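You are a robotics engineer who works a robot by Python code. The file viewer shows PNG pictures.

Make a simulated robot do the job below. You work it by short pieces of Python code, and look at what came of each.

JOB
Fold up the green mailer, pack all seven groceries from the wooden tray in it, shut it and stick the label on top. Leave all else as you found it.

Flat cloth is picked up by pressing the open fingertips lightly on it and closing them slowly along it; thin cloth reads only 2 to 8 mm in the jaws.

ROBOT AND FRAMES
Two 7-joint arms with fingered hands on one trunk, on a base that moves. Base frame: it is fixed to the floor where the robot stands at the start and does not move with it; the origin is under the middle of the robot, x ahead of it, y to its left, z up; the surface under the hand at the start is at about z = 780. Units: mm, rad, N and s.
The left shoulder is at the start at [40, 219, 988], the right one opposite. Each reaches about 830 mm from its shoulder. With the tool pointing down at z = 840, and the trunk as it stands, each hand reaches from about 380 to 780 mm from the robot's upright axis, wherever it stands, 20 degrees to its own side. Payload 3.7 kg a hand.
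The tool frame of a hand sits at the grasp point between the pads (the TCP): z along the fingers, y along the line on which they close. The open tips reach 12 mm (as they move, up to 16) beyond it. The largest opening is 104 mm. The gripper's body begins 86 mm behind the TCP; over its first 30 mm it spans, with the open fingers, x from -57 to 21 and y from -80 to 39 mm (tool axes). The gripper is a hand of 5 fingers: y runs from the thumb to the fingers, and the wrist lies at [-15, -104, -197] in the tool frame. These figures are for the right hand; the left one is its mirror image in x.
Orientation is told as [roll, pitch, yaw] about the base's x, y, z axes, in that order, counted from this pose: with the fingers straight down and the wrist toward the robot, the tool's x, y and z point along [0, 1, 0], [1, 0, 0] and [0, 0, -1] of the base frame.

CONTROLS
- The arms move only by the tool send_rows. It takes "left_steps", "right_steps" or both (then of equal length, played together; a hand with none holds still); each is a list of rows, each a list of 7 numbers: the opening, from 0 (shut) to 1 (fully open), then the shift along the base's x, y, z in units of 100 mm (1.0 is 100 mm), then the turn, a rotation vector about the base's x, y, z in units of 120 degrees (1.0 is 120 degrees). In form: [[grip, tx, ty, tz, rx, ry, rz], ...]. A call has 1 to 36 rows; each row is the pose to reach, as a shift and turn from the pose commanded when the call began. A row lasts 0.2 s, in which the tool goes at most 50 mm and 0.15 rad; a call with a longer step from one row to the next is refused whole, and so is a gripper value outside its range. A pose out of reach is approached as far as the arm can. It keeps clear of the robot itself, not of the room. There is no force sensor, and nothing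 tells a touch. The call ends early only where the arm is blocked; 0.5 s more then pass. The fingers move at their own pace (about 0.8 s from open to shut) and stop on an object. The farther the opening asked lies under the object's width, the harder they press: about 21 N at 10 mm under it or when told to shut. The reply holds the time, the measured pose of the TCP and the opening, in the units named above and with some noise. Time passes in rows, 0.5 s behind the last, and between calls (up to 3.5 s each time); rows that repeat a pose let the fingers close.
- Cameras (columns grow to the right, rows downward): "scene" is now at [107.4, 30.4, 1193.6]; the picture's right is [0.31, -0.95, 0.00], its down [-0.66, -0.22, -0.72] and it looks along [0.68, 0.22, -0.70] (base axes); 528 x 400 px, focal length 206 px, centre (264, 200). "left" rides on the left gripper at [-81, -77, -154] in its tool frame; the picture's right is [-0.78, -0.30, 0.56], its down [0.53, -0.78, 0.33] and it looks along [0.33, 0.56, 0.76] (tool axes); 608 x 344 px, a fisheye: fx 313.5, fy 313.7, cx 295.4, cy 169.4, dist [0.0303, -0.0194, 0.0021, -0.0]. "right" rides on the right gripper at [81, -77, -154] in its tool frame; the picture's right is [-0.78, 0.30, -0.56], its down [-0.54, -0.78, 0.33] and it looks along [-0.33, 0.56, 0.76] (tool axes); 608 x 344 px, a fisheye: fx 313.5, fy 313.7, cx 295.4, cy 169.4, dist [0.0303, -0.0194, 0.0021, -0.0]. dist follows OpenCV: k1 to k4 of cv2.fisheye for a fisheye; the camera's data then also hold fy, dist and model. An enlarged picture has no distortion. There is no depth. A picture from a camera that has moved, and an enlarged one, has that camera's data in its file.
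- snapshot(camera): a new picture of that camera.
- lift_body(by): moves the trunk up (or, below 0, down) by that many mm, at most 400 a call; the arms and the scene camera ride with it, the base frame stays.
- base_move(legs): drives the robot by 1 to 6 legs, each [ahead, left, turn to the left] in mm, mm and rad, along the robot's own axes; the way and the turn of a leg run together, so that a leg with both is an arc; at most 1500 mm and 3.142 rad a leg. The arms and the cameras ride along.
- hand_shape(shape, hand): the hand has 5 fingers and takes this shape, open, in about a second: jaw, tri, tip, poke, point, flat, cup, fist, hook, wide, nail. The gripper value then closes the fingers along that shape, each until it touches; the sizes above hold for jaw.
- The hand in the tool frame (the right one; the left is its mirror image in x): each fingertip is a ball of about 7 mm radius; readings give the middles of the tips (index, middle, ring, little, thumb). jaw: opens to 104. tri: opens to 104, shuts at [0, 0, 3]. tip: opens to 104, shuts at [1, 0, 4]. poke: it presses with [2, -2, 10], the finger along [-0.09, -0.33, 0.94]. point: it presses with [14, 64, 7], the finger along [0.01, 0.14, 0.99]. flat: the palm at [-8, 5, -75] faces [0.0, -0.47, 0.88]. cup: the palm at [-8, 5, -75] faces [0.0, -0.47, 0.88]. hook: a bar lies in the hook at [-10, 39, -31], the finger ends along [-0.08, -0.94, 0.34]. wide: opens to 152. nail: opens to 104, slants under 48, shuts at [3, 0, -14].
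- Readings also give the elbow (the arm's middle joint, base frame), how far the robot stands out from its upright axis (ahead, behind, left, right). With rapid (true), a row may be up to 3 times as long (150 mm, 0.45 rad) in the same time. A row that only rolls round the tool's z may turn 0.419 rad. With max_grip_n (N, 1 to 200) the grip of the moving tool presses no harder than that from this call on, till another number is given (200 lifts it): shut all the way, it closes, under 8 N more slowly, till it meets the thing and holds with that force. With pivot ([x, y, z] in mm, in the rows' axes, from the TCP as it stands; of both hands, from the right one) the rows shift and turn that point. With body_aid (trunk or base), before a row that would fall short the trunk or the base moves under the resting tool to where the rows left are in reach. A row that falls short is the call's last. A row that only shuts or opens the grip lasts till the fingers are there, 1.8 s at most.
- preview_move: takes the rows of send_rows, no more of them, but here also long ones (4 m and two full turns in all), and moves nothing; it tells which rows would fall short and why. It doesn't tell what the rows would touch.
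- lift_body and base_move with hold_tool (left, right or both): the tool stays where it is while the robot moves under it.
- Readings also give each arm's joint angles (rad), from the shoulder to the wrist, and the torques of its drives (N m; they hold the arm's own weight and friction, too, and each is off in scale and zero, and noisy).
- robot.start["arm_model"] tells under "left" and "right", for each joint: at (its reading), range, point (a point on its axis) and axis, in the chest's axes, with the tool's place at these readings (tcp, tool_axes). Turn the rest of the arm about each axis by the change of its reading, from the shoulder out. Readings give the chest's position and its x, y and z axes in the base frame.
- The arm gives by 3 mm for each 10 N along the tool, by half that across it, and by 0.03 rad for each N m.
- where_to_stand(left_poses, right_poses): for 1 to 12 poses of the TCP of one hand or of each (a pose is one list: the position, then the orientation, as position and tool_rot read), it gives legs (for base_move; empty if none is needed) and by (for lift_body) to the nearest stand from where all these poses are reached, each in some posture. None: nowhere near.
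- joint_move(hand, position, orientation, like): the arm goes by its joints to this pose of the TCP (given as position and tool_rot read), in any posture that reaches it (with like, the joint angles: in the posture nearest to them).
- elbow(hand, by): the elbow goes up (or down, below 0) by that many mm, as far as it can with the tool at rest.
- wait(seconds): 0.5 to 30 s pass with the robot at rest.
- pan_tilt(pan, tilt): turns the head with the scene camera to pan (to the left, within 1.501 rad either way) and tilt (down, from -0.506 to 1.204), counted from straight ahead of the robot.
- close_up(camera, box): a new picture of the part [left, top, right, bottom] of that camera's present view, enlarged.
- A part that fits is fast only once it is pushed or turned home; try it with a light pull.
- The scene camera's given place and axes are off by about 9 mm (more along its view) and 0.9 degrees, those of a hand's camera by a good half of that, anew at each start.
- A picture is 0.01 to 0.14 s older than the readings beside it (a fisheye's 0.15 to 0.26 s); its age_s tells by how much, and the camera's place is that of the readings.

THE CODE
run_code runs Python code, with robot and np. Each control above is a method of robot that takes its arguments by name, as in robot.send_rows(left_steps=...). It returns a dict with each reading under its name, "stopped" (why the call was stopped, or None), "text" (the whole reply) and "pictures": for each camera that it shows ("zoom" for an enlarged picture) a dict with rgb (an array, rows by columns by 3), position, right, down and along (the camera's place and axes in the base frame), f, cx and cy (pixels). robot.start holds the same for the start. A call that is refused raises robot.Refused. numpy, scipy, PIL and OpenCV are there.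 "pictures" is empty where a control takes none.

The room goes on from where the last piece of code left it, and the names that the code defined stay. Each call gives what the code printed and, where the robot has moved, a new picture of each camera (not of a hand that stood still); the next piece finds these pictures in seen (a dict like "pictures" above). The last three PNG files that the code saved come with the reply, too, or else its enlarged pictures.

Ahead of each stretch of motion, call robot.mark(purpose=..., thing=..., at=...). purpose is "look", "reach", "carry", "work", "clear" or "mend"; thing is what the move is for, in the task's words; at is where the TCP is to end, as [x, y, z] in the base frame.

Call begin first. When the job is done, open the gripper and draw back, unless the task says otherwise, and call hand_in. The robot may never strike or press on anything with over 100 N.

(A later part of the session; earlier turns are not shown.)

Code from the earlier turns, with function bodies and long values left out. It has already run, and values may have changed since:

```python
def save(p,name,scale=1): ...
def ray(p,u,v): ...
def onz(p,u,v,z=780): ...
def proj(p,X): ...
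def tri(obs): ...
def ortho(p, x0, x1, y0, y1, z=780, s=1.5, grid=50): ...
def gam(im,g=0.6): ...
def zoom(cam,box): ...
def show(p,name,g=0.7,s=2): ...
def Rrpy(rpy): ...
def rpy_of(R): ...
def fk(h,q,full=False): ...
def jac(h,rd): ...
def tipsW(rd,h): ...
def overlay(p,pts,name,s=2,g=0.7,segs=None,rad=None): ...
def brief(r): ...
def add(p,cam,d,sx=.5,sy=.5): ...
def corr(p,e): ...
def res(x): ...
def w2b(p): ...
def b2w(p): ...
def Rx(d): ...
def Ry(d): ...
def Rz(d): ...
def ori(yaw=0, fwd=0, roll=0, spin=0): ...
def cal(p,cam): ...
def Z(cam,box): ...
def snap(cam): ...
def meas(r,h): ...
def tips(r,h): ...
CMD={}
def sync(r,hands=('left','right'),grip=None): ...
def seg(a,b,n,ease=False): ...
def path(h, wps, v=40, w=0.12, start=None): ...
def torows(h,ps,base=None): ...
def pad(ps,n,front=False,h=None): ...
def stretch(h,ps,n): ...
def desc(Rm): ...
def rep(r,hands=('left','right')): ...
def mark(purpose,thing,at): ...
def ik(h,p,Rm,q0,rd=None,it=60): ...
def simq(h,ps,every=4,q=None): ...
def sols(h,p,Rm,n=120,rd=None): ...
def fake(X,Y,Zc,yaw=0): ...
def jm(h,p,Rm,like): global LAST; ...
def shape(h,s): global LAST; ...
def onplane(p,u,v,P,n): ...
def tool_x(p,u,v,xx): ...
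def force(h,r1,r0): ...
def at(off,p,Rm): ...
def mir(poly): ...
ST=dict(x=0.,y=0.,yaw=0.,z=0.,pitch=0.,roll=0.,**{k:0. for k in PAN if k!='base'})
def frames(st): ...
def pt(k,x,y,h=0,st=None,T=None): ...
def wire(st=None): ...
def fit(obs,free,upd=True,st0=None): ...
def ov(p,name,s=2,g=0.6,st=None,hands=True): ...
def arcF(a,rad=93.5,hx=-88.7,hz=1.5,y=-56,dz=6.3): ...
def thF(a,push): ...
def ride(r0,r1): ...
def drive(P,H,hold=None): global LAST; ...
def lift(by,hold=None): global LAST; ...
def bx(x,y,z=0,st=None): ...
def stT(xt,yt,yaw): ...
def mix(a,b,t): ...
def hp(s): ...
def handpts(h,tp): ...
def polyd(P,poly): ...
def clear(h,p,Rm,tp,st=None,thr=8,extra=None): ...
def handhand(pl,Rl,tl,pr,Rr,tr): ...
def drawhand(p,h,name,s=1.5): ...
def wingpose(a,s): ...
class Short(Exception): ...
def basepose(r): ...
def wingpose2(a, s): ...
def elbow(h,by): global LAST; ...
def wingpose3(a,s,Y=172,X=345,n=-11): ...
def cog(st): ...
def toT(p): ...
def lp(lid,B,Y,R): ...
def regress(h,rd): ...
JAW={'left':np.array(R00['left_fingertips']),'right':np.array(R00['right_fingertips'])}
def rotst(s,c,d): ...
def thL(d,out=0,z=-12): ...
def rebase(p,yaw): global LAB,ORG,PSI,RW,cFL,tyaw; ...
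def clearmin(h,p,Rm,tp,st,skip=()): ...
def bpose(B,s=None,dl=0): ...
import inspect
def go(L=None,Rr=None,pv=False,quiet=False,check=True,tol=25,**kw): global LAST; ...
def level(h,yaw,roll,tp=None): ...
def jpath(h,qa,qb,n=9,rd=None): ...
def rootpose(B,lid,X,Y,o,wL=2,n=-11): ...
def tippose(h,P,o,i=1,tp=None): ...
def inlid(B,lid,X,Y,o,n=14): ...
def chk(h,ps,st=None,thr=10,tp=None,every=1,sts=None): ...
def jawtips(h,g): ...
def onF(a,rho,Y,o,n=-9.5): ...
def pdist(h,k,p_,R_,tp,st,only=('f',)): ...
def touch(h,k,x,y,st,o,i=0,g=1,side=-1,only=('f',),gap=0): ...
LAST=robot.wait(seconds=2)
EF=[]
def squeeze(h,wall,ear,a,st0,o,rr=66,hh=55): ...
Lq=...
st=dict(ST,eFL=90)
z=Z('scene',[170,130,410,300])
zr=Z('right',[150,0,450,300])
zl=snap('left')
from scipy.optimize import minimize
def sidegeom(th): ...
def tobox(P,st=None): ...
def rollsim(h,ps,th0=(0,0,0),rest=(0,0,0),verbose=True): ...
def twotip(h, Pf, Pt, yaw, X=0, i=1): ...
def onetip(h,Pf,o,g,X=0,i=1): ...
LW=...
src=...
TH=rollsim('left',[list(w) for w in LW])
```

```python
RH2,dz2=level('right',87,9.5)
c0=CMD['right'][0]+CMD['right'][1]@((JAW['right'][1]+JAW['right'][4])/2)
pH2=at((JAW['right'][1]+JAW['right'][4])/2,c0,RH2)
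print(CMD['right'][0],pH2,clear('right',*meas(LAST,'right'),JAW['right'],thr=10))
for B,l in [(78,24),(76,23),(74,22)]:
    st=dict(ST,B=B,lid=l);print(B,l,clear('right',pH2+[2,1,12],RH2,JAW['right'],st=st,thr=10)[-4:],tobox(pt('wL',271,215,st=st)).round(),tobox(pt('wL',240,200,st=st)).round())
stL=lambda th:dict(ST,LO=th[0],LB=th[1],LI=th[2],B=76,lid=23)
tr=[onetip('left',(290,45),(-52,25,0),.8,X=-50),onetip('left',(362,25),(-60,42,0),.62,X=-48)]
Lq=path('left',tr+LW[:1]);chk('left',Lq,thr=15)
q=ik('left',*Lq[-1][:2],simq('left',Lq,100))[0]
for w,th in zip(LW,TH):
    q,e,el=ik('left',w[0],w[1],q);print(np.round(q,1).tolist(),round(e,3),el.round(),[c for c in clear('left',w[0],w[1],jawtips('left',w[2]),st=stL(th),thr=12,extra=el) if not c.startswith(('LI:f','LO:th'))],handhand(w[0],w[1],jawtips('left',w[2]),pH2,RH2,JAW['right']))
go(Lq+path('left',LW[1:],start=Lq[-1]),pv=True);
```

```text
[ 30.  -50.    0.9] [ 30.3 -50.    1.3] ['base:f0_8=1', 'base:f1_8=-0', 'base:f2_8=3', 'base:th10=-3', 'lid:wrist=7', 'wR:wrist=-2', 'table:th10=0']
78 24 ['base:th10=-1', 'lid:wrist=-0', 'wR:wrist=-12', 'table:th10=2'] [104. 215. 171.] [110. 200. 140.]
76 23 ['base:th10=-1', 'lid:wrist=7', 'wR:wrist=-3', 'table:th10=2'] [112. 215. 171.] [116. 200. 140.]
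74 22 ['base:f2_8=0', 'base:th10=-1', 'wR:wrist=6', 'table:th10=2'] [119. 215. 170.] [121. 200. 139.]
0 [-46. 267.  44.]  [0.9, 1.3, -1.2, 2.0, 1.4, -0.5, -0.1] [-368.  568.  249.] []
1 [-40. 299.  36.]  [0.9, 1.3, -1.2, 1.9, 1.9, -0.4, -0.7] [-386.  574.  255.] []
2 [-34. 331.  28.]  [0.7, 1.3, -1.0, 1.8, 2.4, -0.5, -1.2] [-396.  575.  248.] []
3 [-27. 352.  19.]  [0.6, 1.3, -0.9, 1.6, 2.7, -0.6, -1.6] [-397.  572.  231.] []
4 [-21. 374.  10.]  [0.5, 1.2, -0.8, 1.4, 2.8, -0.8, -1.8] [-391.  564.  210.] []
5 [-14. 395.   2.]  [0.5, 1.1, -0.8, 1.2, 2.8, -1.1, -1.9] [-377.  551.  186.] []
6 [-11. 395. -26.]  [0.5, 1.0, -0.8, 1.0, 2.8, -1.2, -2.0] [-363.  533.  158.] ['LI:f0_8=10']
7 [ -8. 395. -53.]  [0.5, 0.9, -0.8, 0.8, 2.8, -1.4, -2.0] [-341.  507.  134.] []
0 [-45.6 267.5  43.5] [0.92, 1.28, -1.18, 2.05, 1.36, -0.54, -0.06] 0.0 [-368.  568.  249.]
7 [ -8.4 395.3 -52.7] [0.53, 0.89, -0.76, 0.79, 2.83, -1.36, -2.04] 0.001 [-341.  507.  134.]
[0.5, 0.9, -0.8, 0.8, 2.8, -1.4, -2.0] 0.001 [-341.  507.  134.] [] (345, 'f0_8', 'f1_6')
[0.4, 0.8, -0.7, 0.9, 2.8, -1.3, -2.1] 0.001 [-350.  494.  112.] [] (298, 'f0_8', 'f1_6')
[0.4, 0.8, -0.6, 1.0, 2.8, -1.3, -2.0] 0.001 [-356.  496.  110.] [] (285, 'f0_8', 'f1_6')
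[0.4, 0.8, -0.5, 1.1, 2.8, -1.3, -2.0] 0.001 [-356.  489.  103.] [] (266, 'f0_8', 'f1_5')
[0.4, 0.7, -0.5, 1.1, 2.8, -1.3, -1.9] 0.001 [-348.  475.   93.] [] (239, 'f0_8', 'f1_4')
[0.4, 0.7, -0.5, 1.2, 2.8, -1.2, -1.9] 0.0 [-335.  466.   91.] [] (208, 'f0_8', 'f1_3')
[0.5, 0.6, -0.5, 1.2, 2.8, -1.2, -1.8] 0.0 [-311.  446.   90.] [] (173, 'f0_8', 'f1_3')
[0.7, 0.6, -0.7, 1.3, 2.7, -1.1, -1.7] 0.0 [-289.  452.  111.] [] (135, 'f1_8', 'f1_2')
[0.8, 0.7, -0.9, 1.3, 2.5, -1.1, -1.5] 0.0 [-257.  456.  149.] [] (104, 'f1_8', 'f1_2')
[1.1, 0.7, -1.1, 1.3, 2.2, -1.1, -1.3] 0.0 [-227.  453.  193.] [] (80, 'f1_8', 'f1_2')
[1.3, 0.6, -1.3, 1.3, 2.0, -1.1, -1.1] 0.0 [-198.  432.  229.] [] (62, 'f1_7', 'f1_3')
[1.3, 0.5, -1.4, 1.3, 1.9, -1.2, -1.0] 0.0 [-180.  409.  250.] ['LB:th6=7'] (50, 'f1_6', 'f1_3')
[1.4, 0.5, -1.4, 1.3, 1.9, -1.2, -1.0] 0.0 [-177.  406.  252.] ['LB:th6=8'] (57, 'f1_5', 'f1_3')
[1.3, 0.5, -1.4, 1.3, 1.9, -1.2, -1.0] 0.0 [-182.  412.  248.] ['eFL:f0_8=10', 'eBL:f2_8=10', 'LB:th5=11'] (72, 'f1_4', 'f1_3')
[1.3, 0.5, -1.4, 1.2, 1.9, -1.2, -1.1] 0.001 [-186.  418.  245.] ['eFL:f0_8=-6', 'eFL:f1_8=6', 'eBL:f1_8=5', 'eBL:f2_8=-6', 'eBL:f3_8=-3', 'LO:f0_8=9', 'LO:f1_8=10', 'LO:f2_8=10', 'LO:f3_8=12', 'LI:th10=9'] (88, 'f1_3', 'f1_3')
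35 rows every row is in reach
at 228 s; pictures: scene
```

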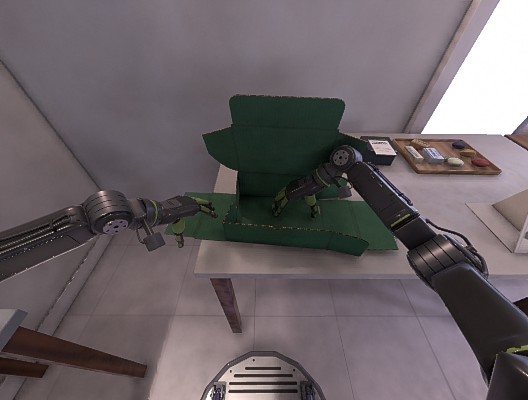

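```python
RH2,dz2=level('right',87,8.5);pH2=at((JAW['right'][1]+JAW['right'][4])/2,c0,RH2)
Rq=path('right',[(pH2,RH2,1,6)])
Lq=path('left',tr+[LW[0],(*LW[1],2)])
mark('reach','left side wall of the mailer',Lq[-1][0])
r=go(Lq,Rq)
Lq=path('left',[(*w,2) for w in LW[2:7]])
mark('work','left side wall of the mailer',Lq[-1][0])
r=go(Lq);print(tobox(tips(r,'left')))
st=stL(TH[6])
z=Z('scene',[150,110,410,300]); ov(z,'b.png',2,0.7,st=st)
zr=Z('right',[200,0,500,300]);ov(zr,'c.png',1.6,0.6,st=st)
```

```text
t 231.7 stopped None
 left p [ -6.3 346.1 -56.6] err [ 0.3  0.3 -1.5] yfr [-61.9  55.1   0.1] w 63.8 jaw q [0.34, 0.68, -0.26, 0.9, 2.45, -1.36, -1.92] elb [-356.  467.   82.]
 right p [ 33.2 -47.   14.5] err [ 2.9  3.  13.2] yfr [87.   2.5  7.4] w 93.8 jaw q [0.99, 0.39, -0.78, 1.13, 1.5, -1.5, -0.98] elb [-200. -274.  158.]
t 234.3 stopped None
 left p [ 15.3 192.1  94.9] err [-0.1  0.4 -1.5] yfr [-75.7  74.5   0. ] w 64.2 jaw q [0.44, 0.43, -0.18, 1.21, 2.41, -1.32, -1.63] elb [-316.  400.   58.]
[[-27.7 167.1 132. ]
 [-12.9 172.8 132.3]
 [  1.4 181.  133.3]
 [ 11.4 196.4 139.1]
 [-30.5 189.2  55.7]]
at 235 s; pictures: scene, right, left, b.png, c.png
```

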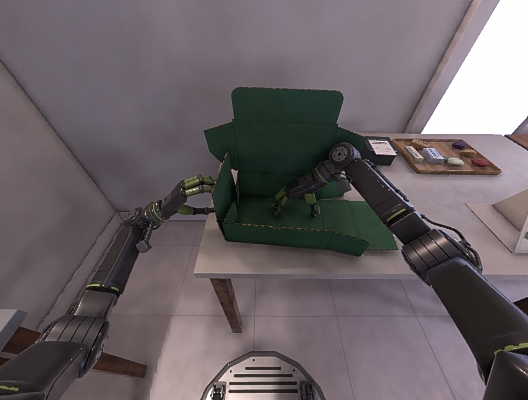

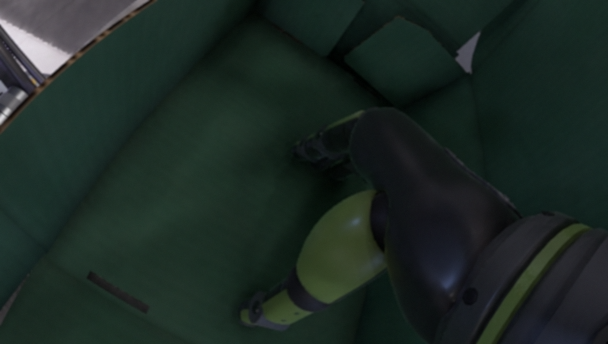

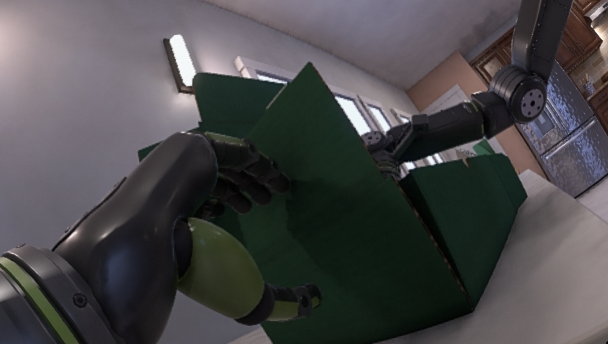

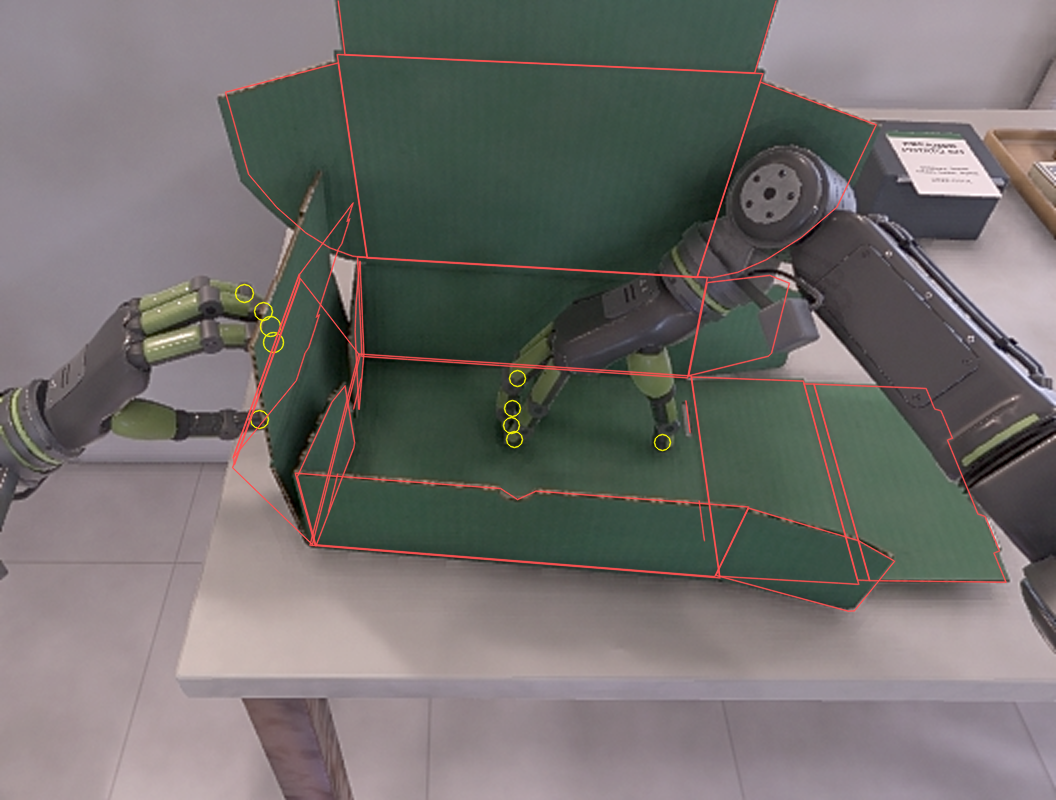

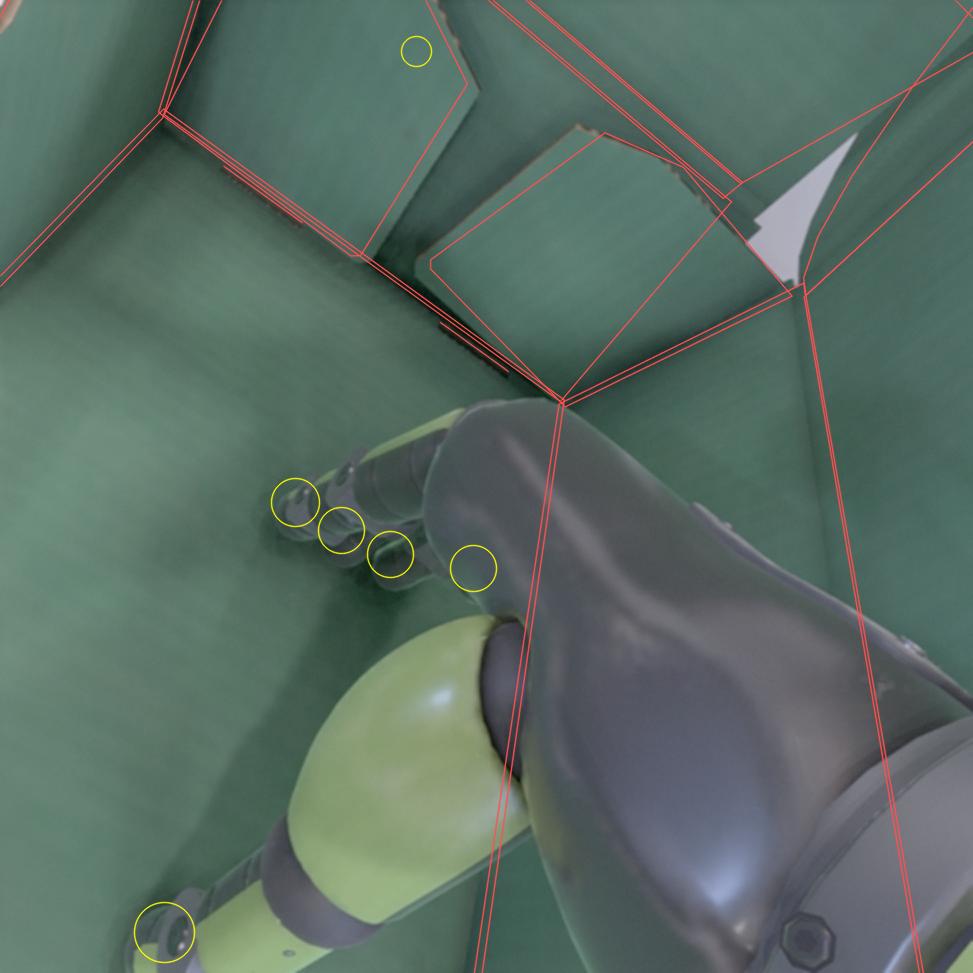

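```python
LW2=[twotip('left',(155,155),(166,77),-78,X=-28),twotip('left',(124,151),(155,79),-81,X=-24),twotip('left',(100,135),(153.5,77),-85,X=-20),twotip('left',(83,109),(153.5,73),-88,X=-15),twotip('left',(77,84),(153.5,65),-91,X=-10)]
for w in LW2: print(w[0].round(),desc(w[1]),round(w[2],2))
LW2=[(w[0],w[1],0.62) for w in LW2]
TH2=rollsim('left',[list(CMD['left'])]+[list(w) for w in LW2],th0=(80,5,5),rest=(30,0,0))
Lq=path('left',[(*w,2) for w in LW2])
mark('work','left inner wall of the mailer',Lq[-1][0])
r=go(Lq);print(tobox(tips(r,'left')))
st=stL(TH2[-1])
z=Z('scene',[150,110,410,300]); ov(z,'b.png',2,0.7,st=st)
zr=Z('right',[200,0,500,300]);ov(zr,'c.png',1.6,0.6,st=st)
ov(snap('left'),'a.png',2,0.5,st=st)
```

```text
[ 14. 172. 117.] [-78.   81.6   0. ] 0.61
[ 18. 151. 116.] [-81.   66.1   0. ] 0.61
[ 22. 137. 108.] [-85.   46.9  -0. ] 0.62
[ 26. 127.  93.] [-88.   26.9   0. ] 0.62
[ 29. 124.  77.] [-91.   13.9   0. ] 0.62
0 [80.  8.  8.] dir 95 pen -0.0 ['I:f0_8']
1 [81. 14. 12.] dir 106 pen -0.0 ['I:f0_8', 'O:th10']
2 [89. 19. 16.] dir 124 pen -0.0 ['I:f0_8', 'O:th10']
3 [90. 33. 29.] dir 151 pen -0.1 ['I:f0_8', 'O:th10']
4 [90. 48. 43.] dir 181 pen -0.1 ['I:f0_8', 'I:f1_8', 'O:th10']
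5 [90. 59. 55.] dir 203 pen -0.1 ['I:f1_8', 'O:th10']
t 238.0 stopped None
 left p [ 31.3 124.1  78.9] err [1.9 0.5 1.7] yfr [-90.9  14.3   0.2] w 63.6 jaw q [1.04, 0.49, -0.83, 1.3, 1.74, -1.36, -1.02] elb [-203.  410.  176.]
[[ -7.7  77.5  83.8]
 [  8.   77.8  85.1]
 [ 24.1  79.6  88.3]
 [ 38.6  81.2 100.9]
 [ -8.7 153.9  65.6]]
at 239 s; pictures: scene, left, b.png, c.png, a.png
```

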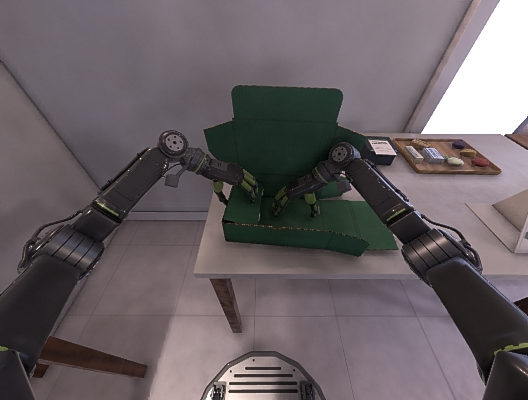

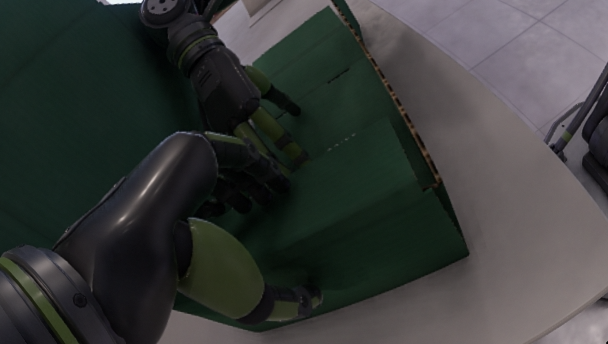

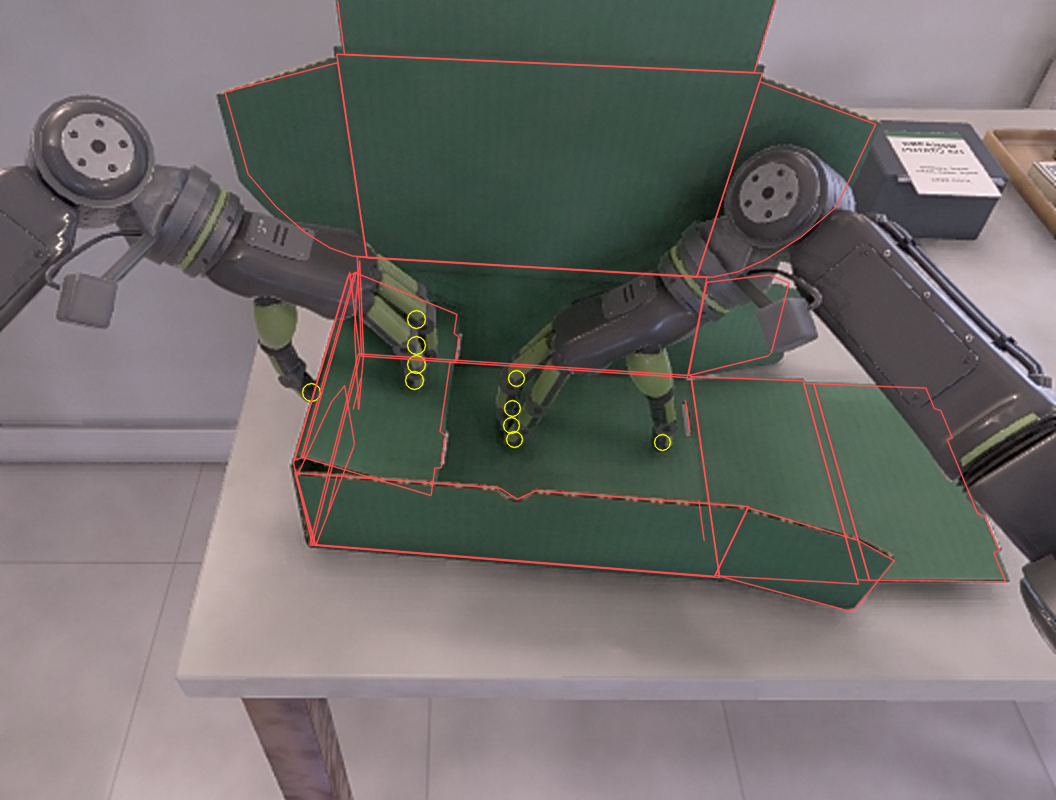

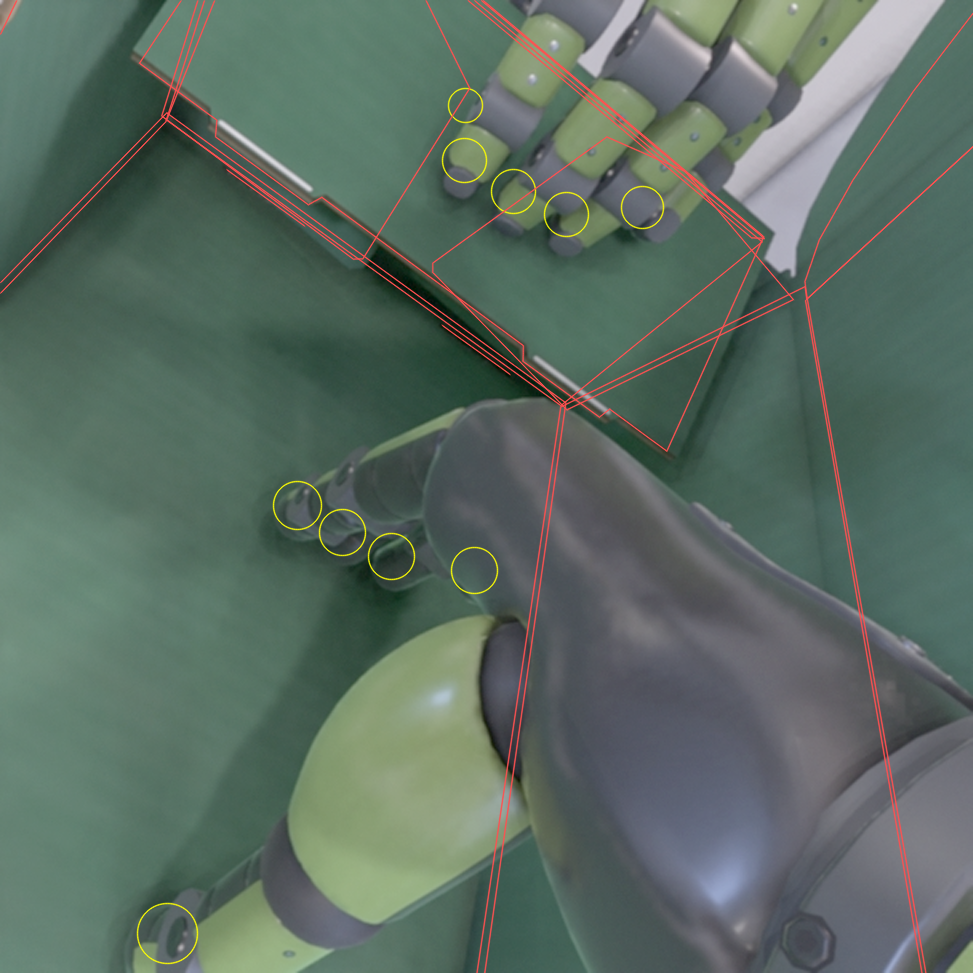

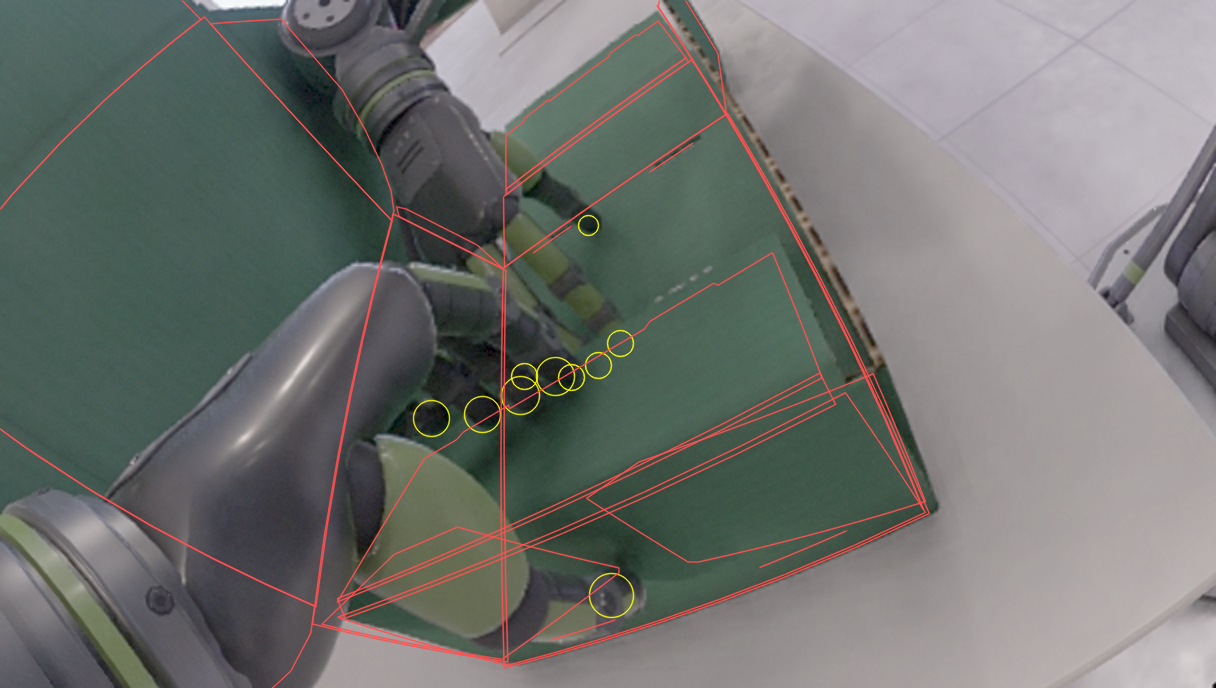

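```python
RH3,dz3=level('right',87,3);pH3=at((JAW['right'][1]+JAW['right'][4])/2,c0,RH3)
Rq=path('right',[(pH3,RH3,1,3)])
LW3=[twotip('left',(75,68),(153.5,58),-93,X=-9),twotip('left',(75,53),(153.5,54),-95,X=-8)]
Lq=path('left',[(w[0],w[1],0.62,2) for w in LW3])
mark('work','left inner wall of the mailer',Lq[-1][0])
r=go(Lq,Rq);print(tobox(tips(r,'left')))
st=dict(ST,LO=90,LB=68,LI=65,B=83,lid=24)
z=Z('scene',[150,110,410,300]); ov(z,'b.png',2,0.7,st=st)
zr=Z('right',[200,0,500,300]);ov(zr,'c.png',1.6,0.6,st=st)
z2=Z('scene',[205,160,305,260]); show(z2,'a.png',0.5,2)
```

```text
t 240.8 stopped None
 left p [ 28.9 122.6  56.2] err [0.3 0.6 0. ] yfr [-94.6  -0.8   0.2] w 63.6 jaw q [1.13, 0.42, -0.97, 1.27, 1.58, -1.44, -0.96] elb [-187.  387.  195.]
 right p [ 32.7 -46.4  13.5] err [ 2.8  3.6 12.7] yfr [86.9  2.   2.3] w 93.4 jaw q [0.96, 0.43, -0.78, 1.25, 1.45, -1.44, -0.96] elb [-208. -286.  148.]
[[-12.5  76.   50.8]
 [  4.2  75.7  51.6]
 [ 19.4  74.9  55.1]
 [ 34.   72.3  67.4]
 [ -8.7 154.4  53.2]]
at 242 s; pictures: scene, right, left, b.png, c.png, a.png
```

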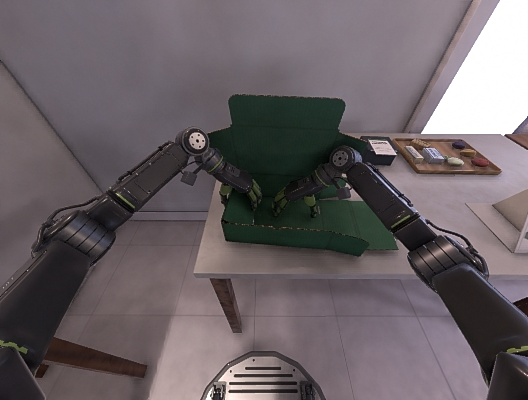

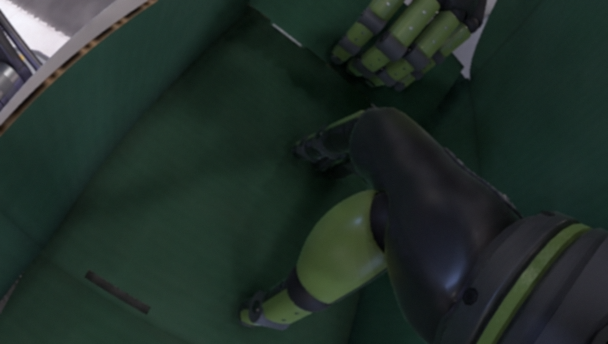

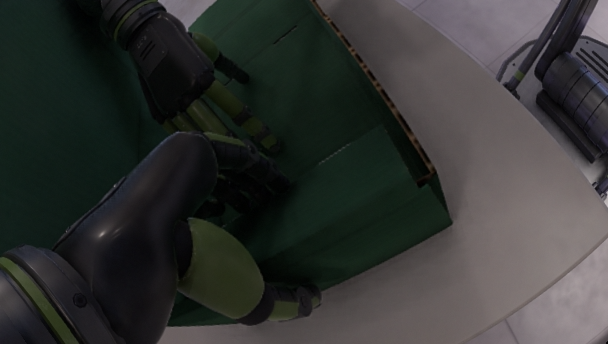

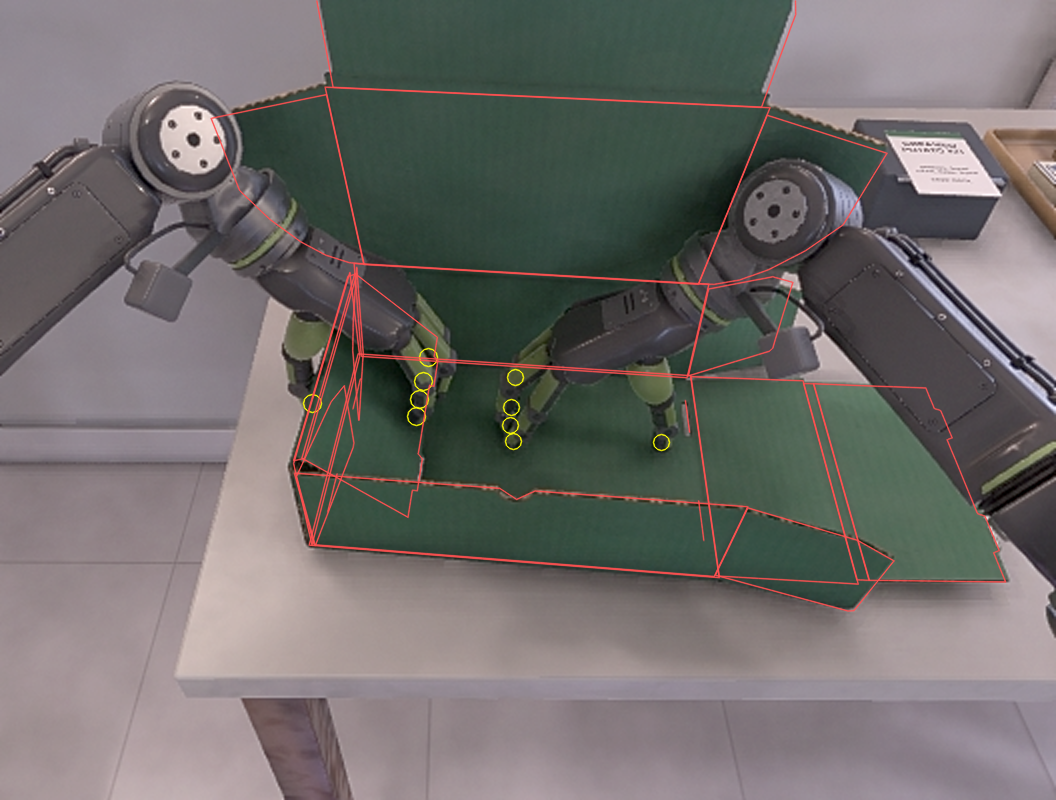

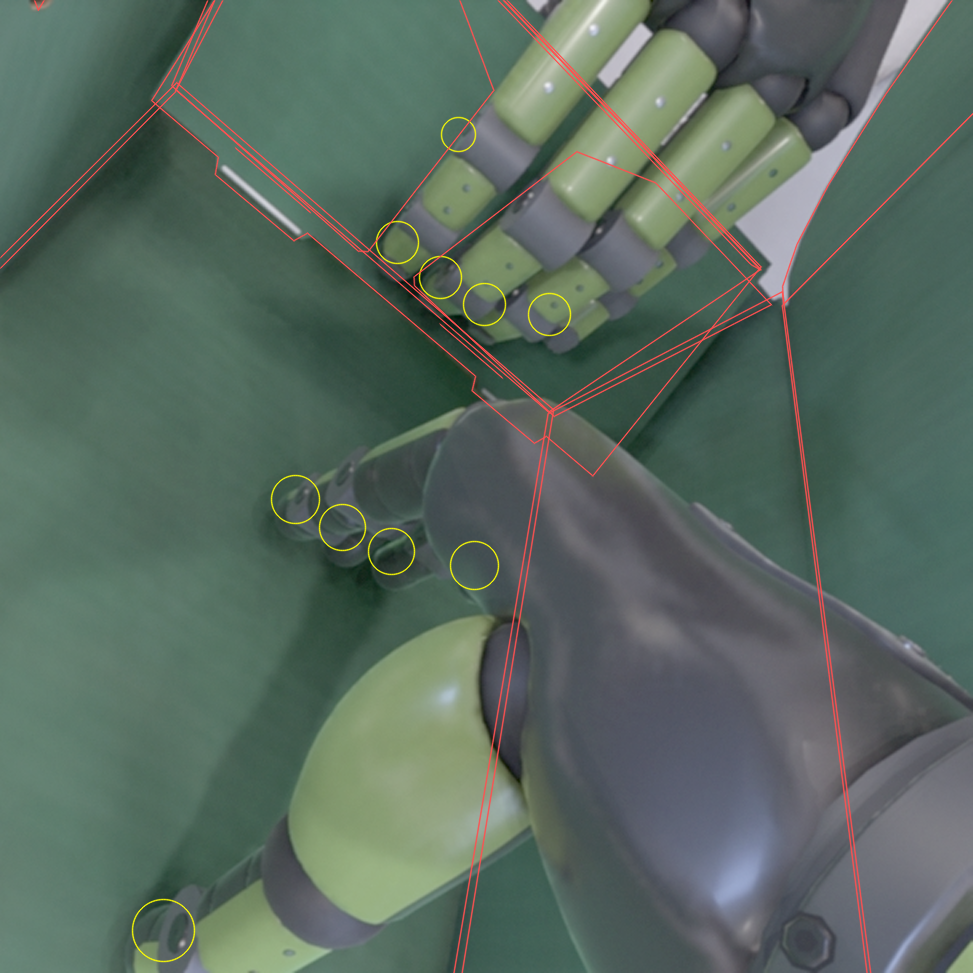

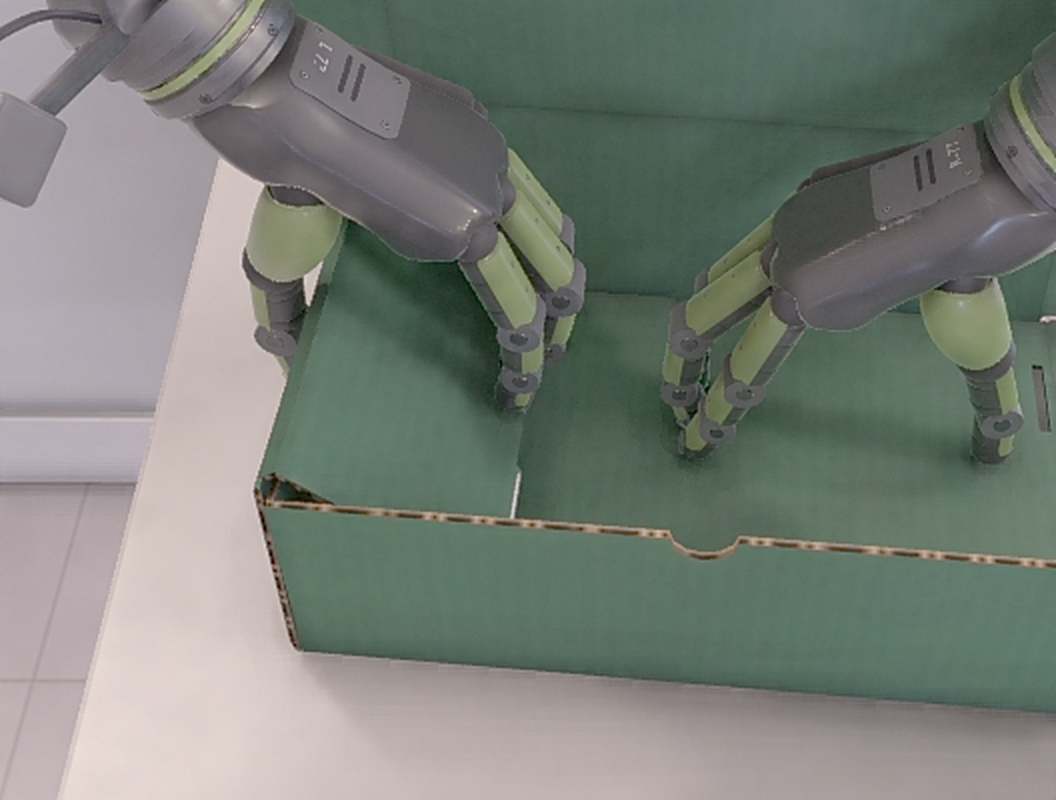

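```python
w=twotip('left',(107,42),(153.5,42),-95,X=-8);print(w[2])
Lq=path('left',[(*w,9)])
mark('work','left inner wall of the mailer',Lq[-1][0])
r=go(Lq);print(tobox(tips(r,'left')))
st=dict(ST,LO=90,LB=80,LI=80,B=83,lid=24)
zr=Z('right',[200,0,500,300]);ov(zr,'c.png',1.6,0.6,st=st)
z2=Z('scene',[205,160,305,260]); show(z2,'a.png',0.5,2)
```

```text
0.30288672561305
t 244.6 stopped None
 left p [ 31.5 137.9  49.2] err [1.4 0.1 4.4] yfr [-94.7  -0.3   0.3] w 35.8 jaw q [1.12, 0.45, -0.96, 1.26, 1.59, -1.44, -1.0] elb [-191.  395.  192.]
[[-12.8 106.4  46.6]
 [  5.2 105.1  44.7]
 [ 21.6 107.1  49.3]
 [ 35.8 106.3  61.3]
 [ -6.6 151.4  47.2]]
at 246 s; pictures: scene, left, c.png, a.png
```

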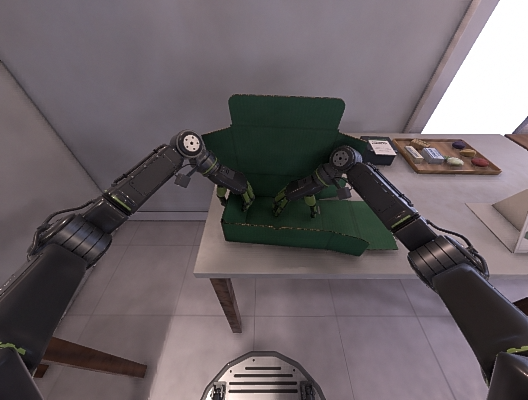

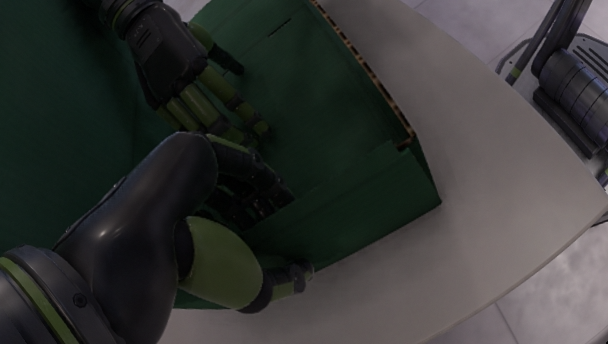

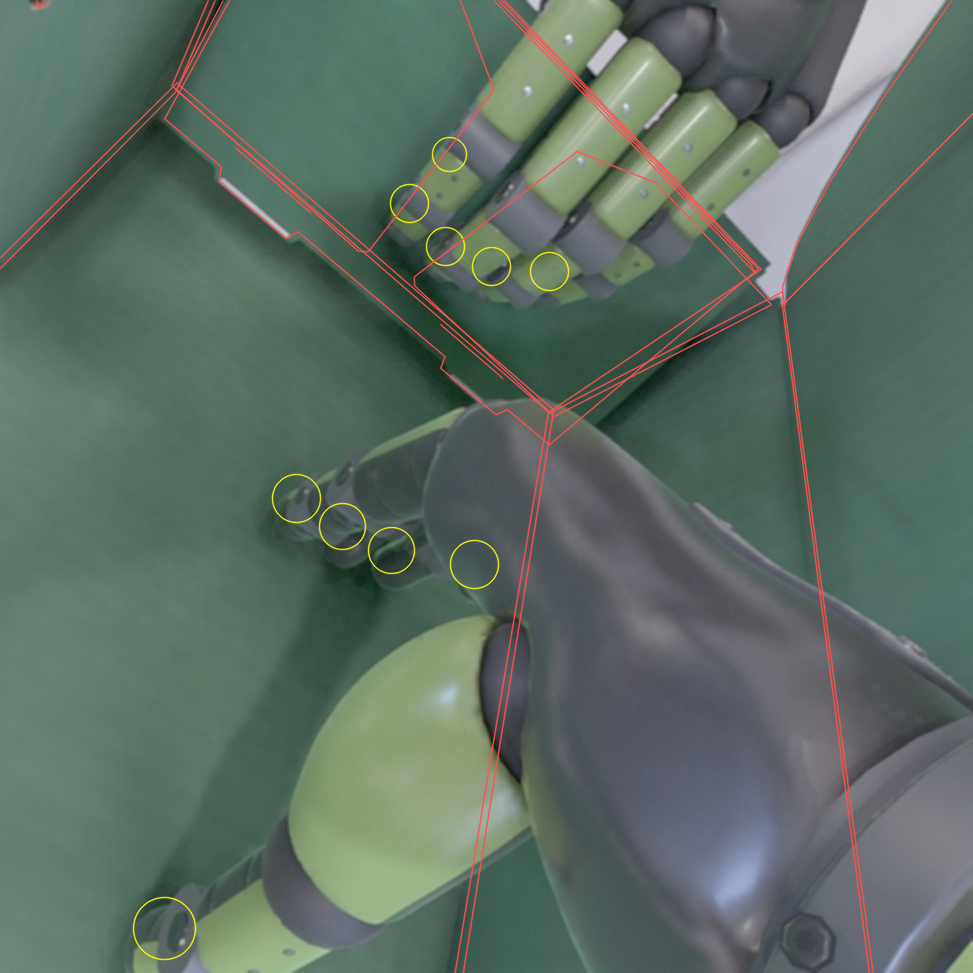

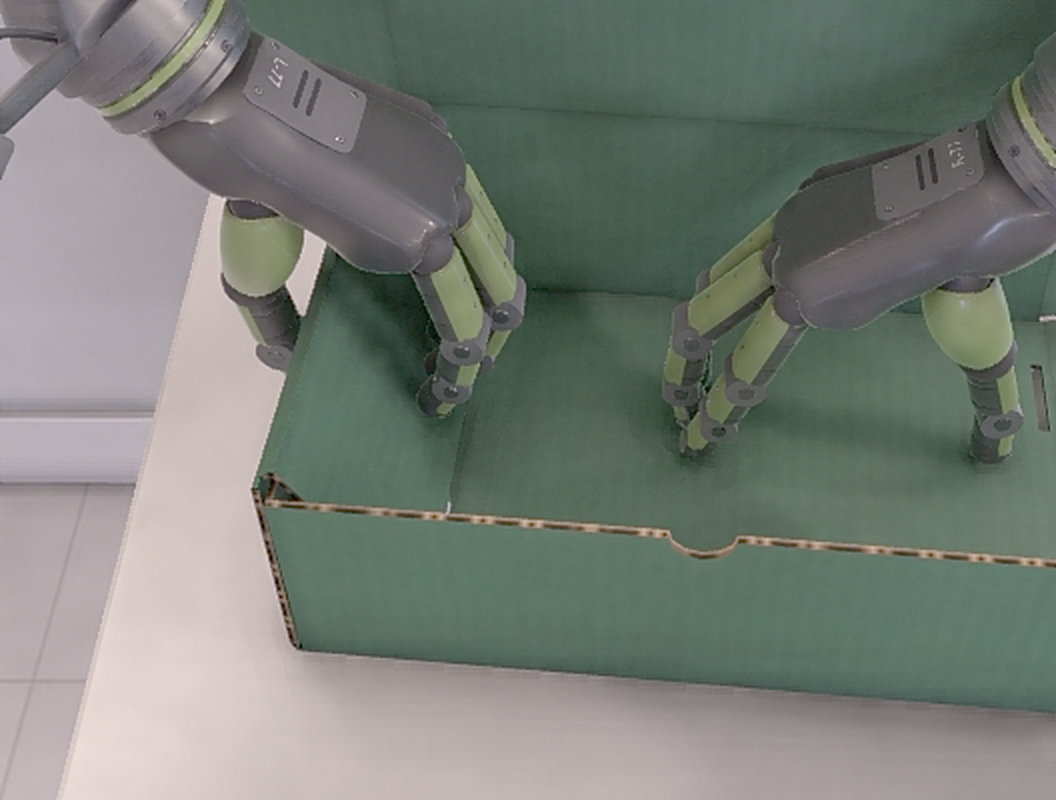

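```python
w=twotip('left',(128,47),(153.5,47),-95,X=-8);print(w[2],w[0])
Lq=path('left',[(w[0],w[1],0.08,7),(None,None,0.0,3)])
mark('work','left inner wall of the mailer',Lq[-1][0])
r=go(Lq);print(tobox(tips(r,'left')))
st=dict(ST,LO=90,LB=90,LI=90,B=84,lid=24,eFL=90,eBL=90)
zr=Z('right',[230,0,430,200]);ov(zr,'c.png',1.6,0.5,st=st);show(zr,'b.png',0.45,1.6)
z2=Z('scene',[205,160,305,260]); show(z2,'a.png',0.5,2)
print(r['text'][:200])
```

```text
0.10096269568358325 [ 31.  148.1  49.9]
t 248.0 stopped None
 left p [ 31.  144.4  47.7] err [-0.  -3.7 -2.2] yfr [-95.1  -0.1   0. ] w 23.8 jaw q [1.11, 0.46, -0.95, 1.26, 1.6, -1.46, -1.02] elb [-192.  398.  190.]
[[-12.8 115.6  44. ]
 [  2.9 114.4  43.9]
 [ 19.2 115.3  48.5]
 [ 35.7 118.5  59.8]
 [ -7.8 152.3  46.2]]
time: 248.0
left_position: [543.9, 467.9, 827.7]
left_tool_rot: [0.0, 0.001, -1.844]
left_grip_width: 23.8
left_shape: jaw
left_fingertips: [[-5.2, 21.0, 3.7], [10.5, 22.2, 3.8], [26.8, 21.3, -0.8], [
at 249 s; pictures: scene, left, c.png, b.png, a.png
```

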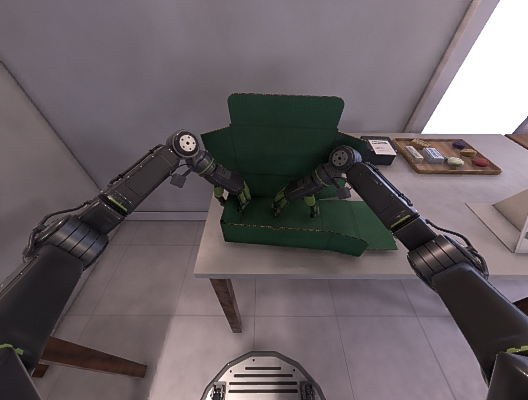

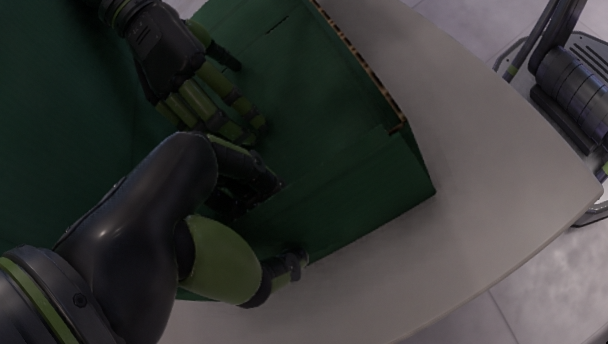

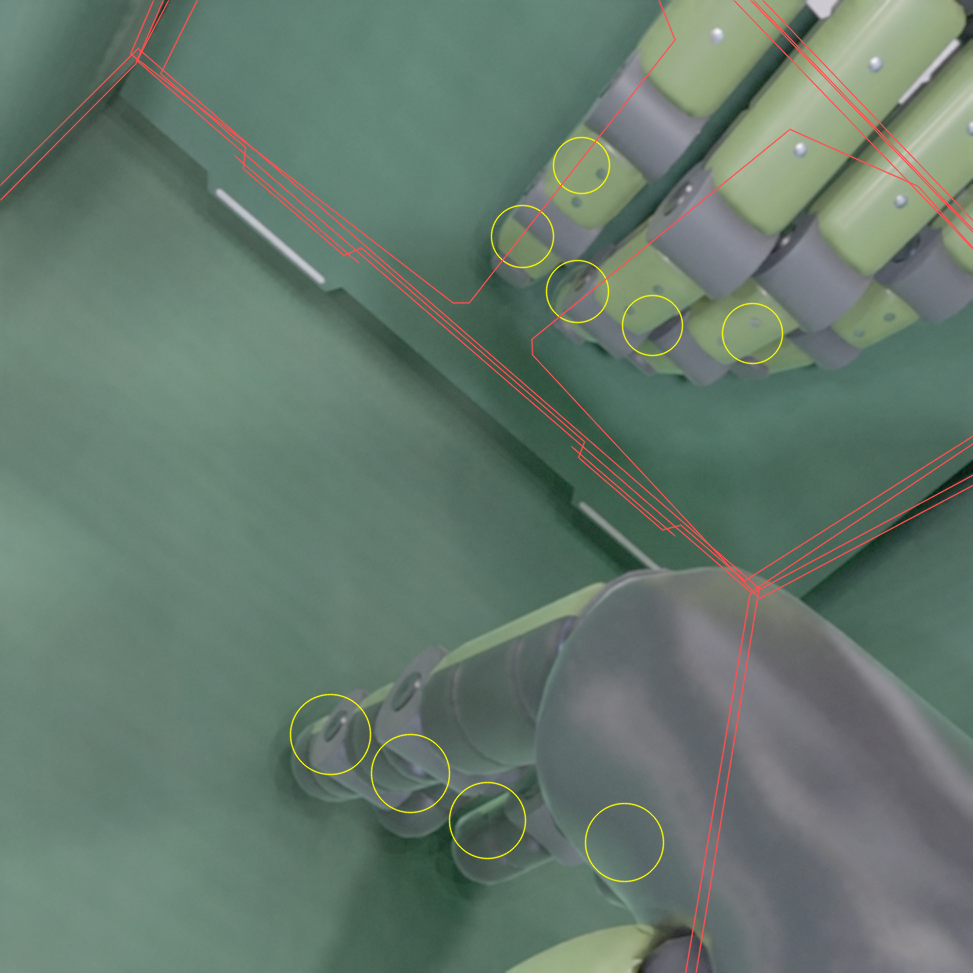

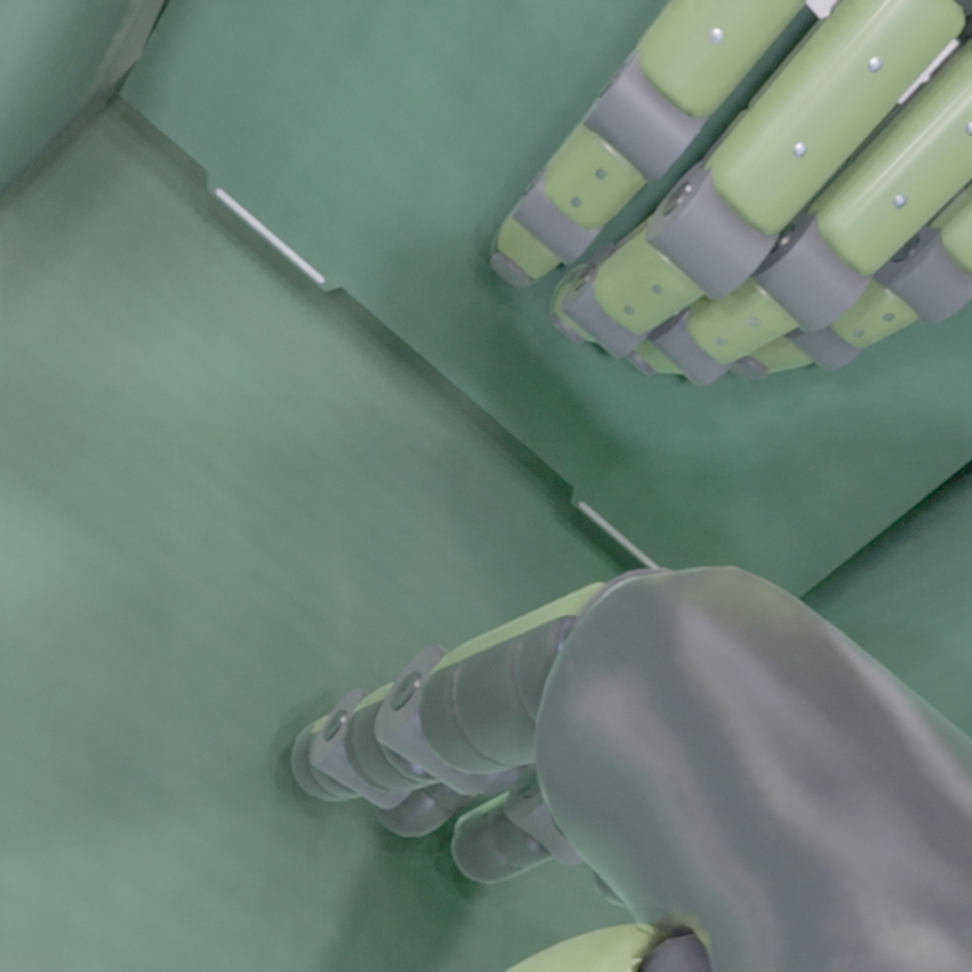

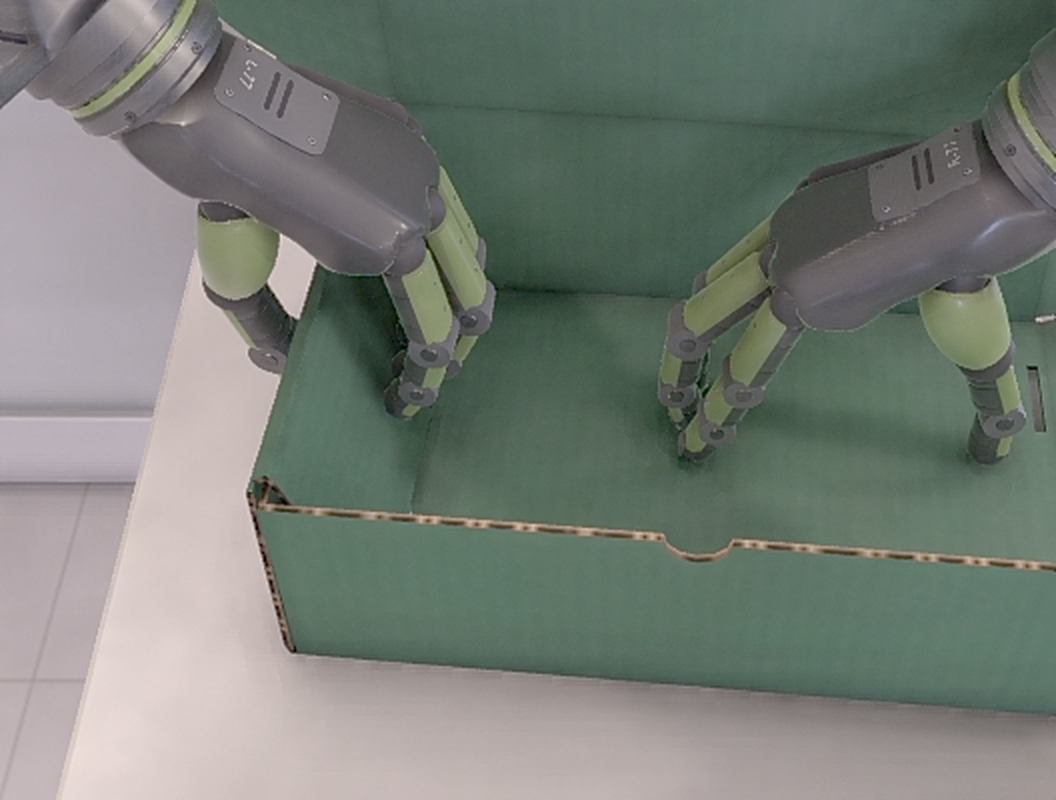

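```python
LAST=robot.wait(seconds=1);rep(LAST,('left',));print(tobox(tips(LAST,'left')))
zr=Z('right',[230,0,430,200]);show(zr,'b.png',0.45,1.6)
z2=Z('scene',[215,205,255,245]); show(z2,'a.png',0.5,2)
zl=Z('left',[350,80,470,200]); show(zl,'c.png',0.45,1.6)
```

```text
t 252.3 stopped None
 left p [ 31.1 144.3  47.5] err [ 0.1 -3.8 -2.4] yfr [-95.1  -0.1   0. ] w 24.3 jaw q [1.11, 0.46, -0.95, 1.26, 1.6, -1.46, -1.02] elb [-192.  398.  190.]
[[-12.6 116.3  44.5]
 [  3.7 116.3  44.5]
 [ 19.  116.9  48.2]
 [ 35.8 118.4  59.6]
 [ -7.7 152.2  46. ]]
at 254 s; pictures: scene, b.png, a.png, c.png
```

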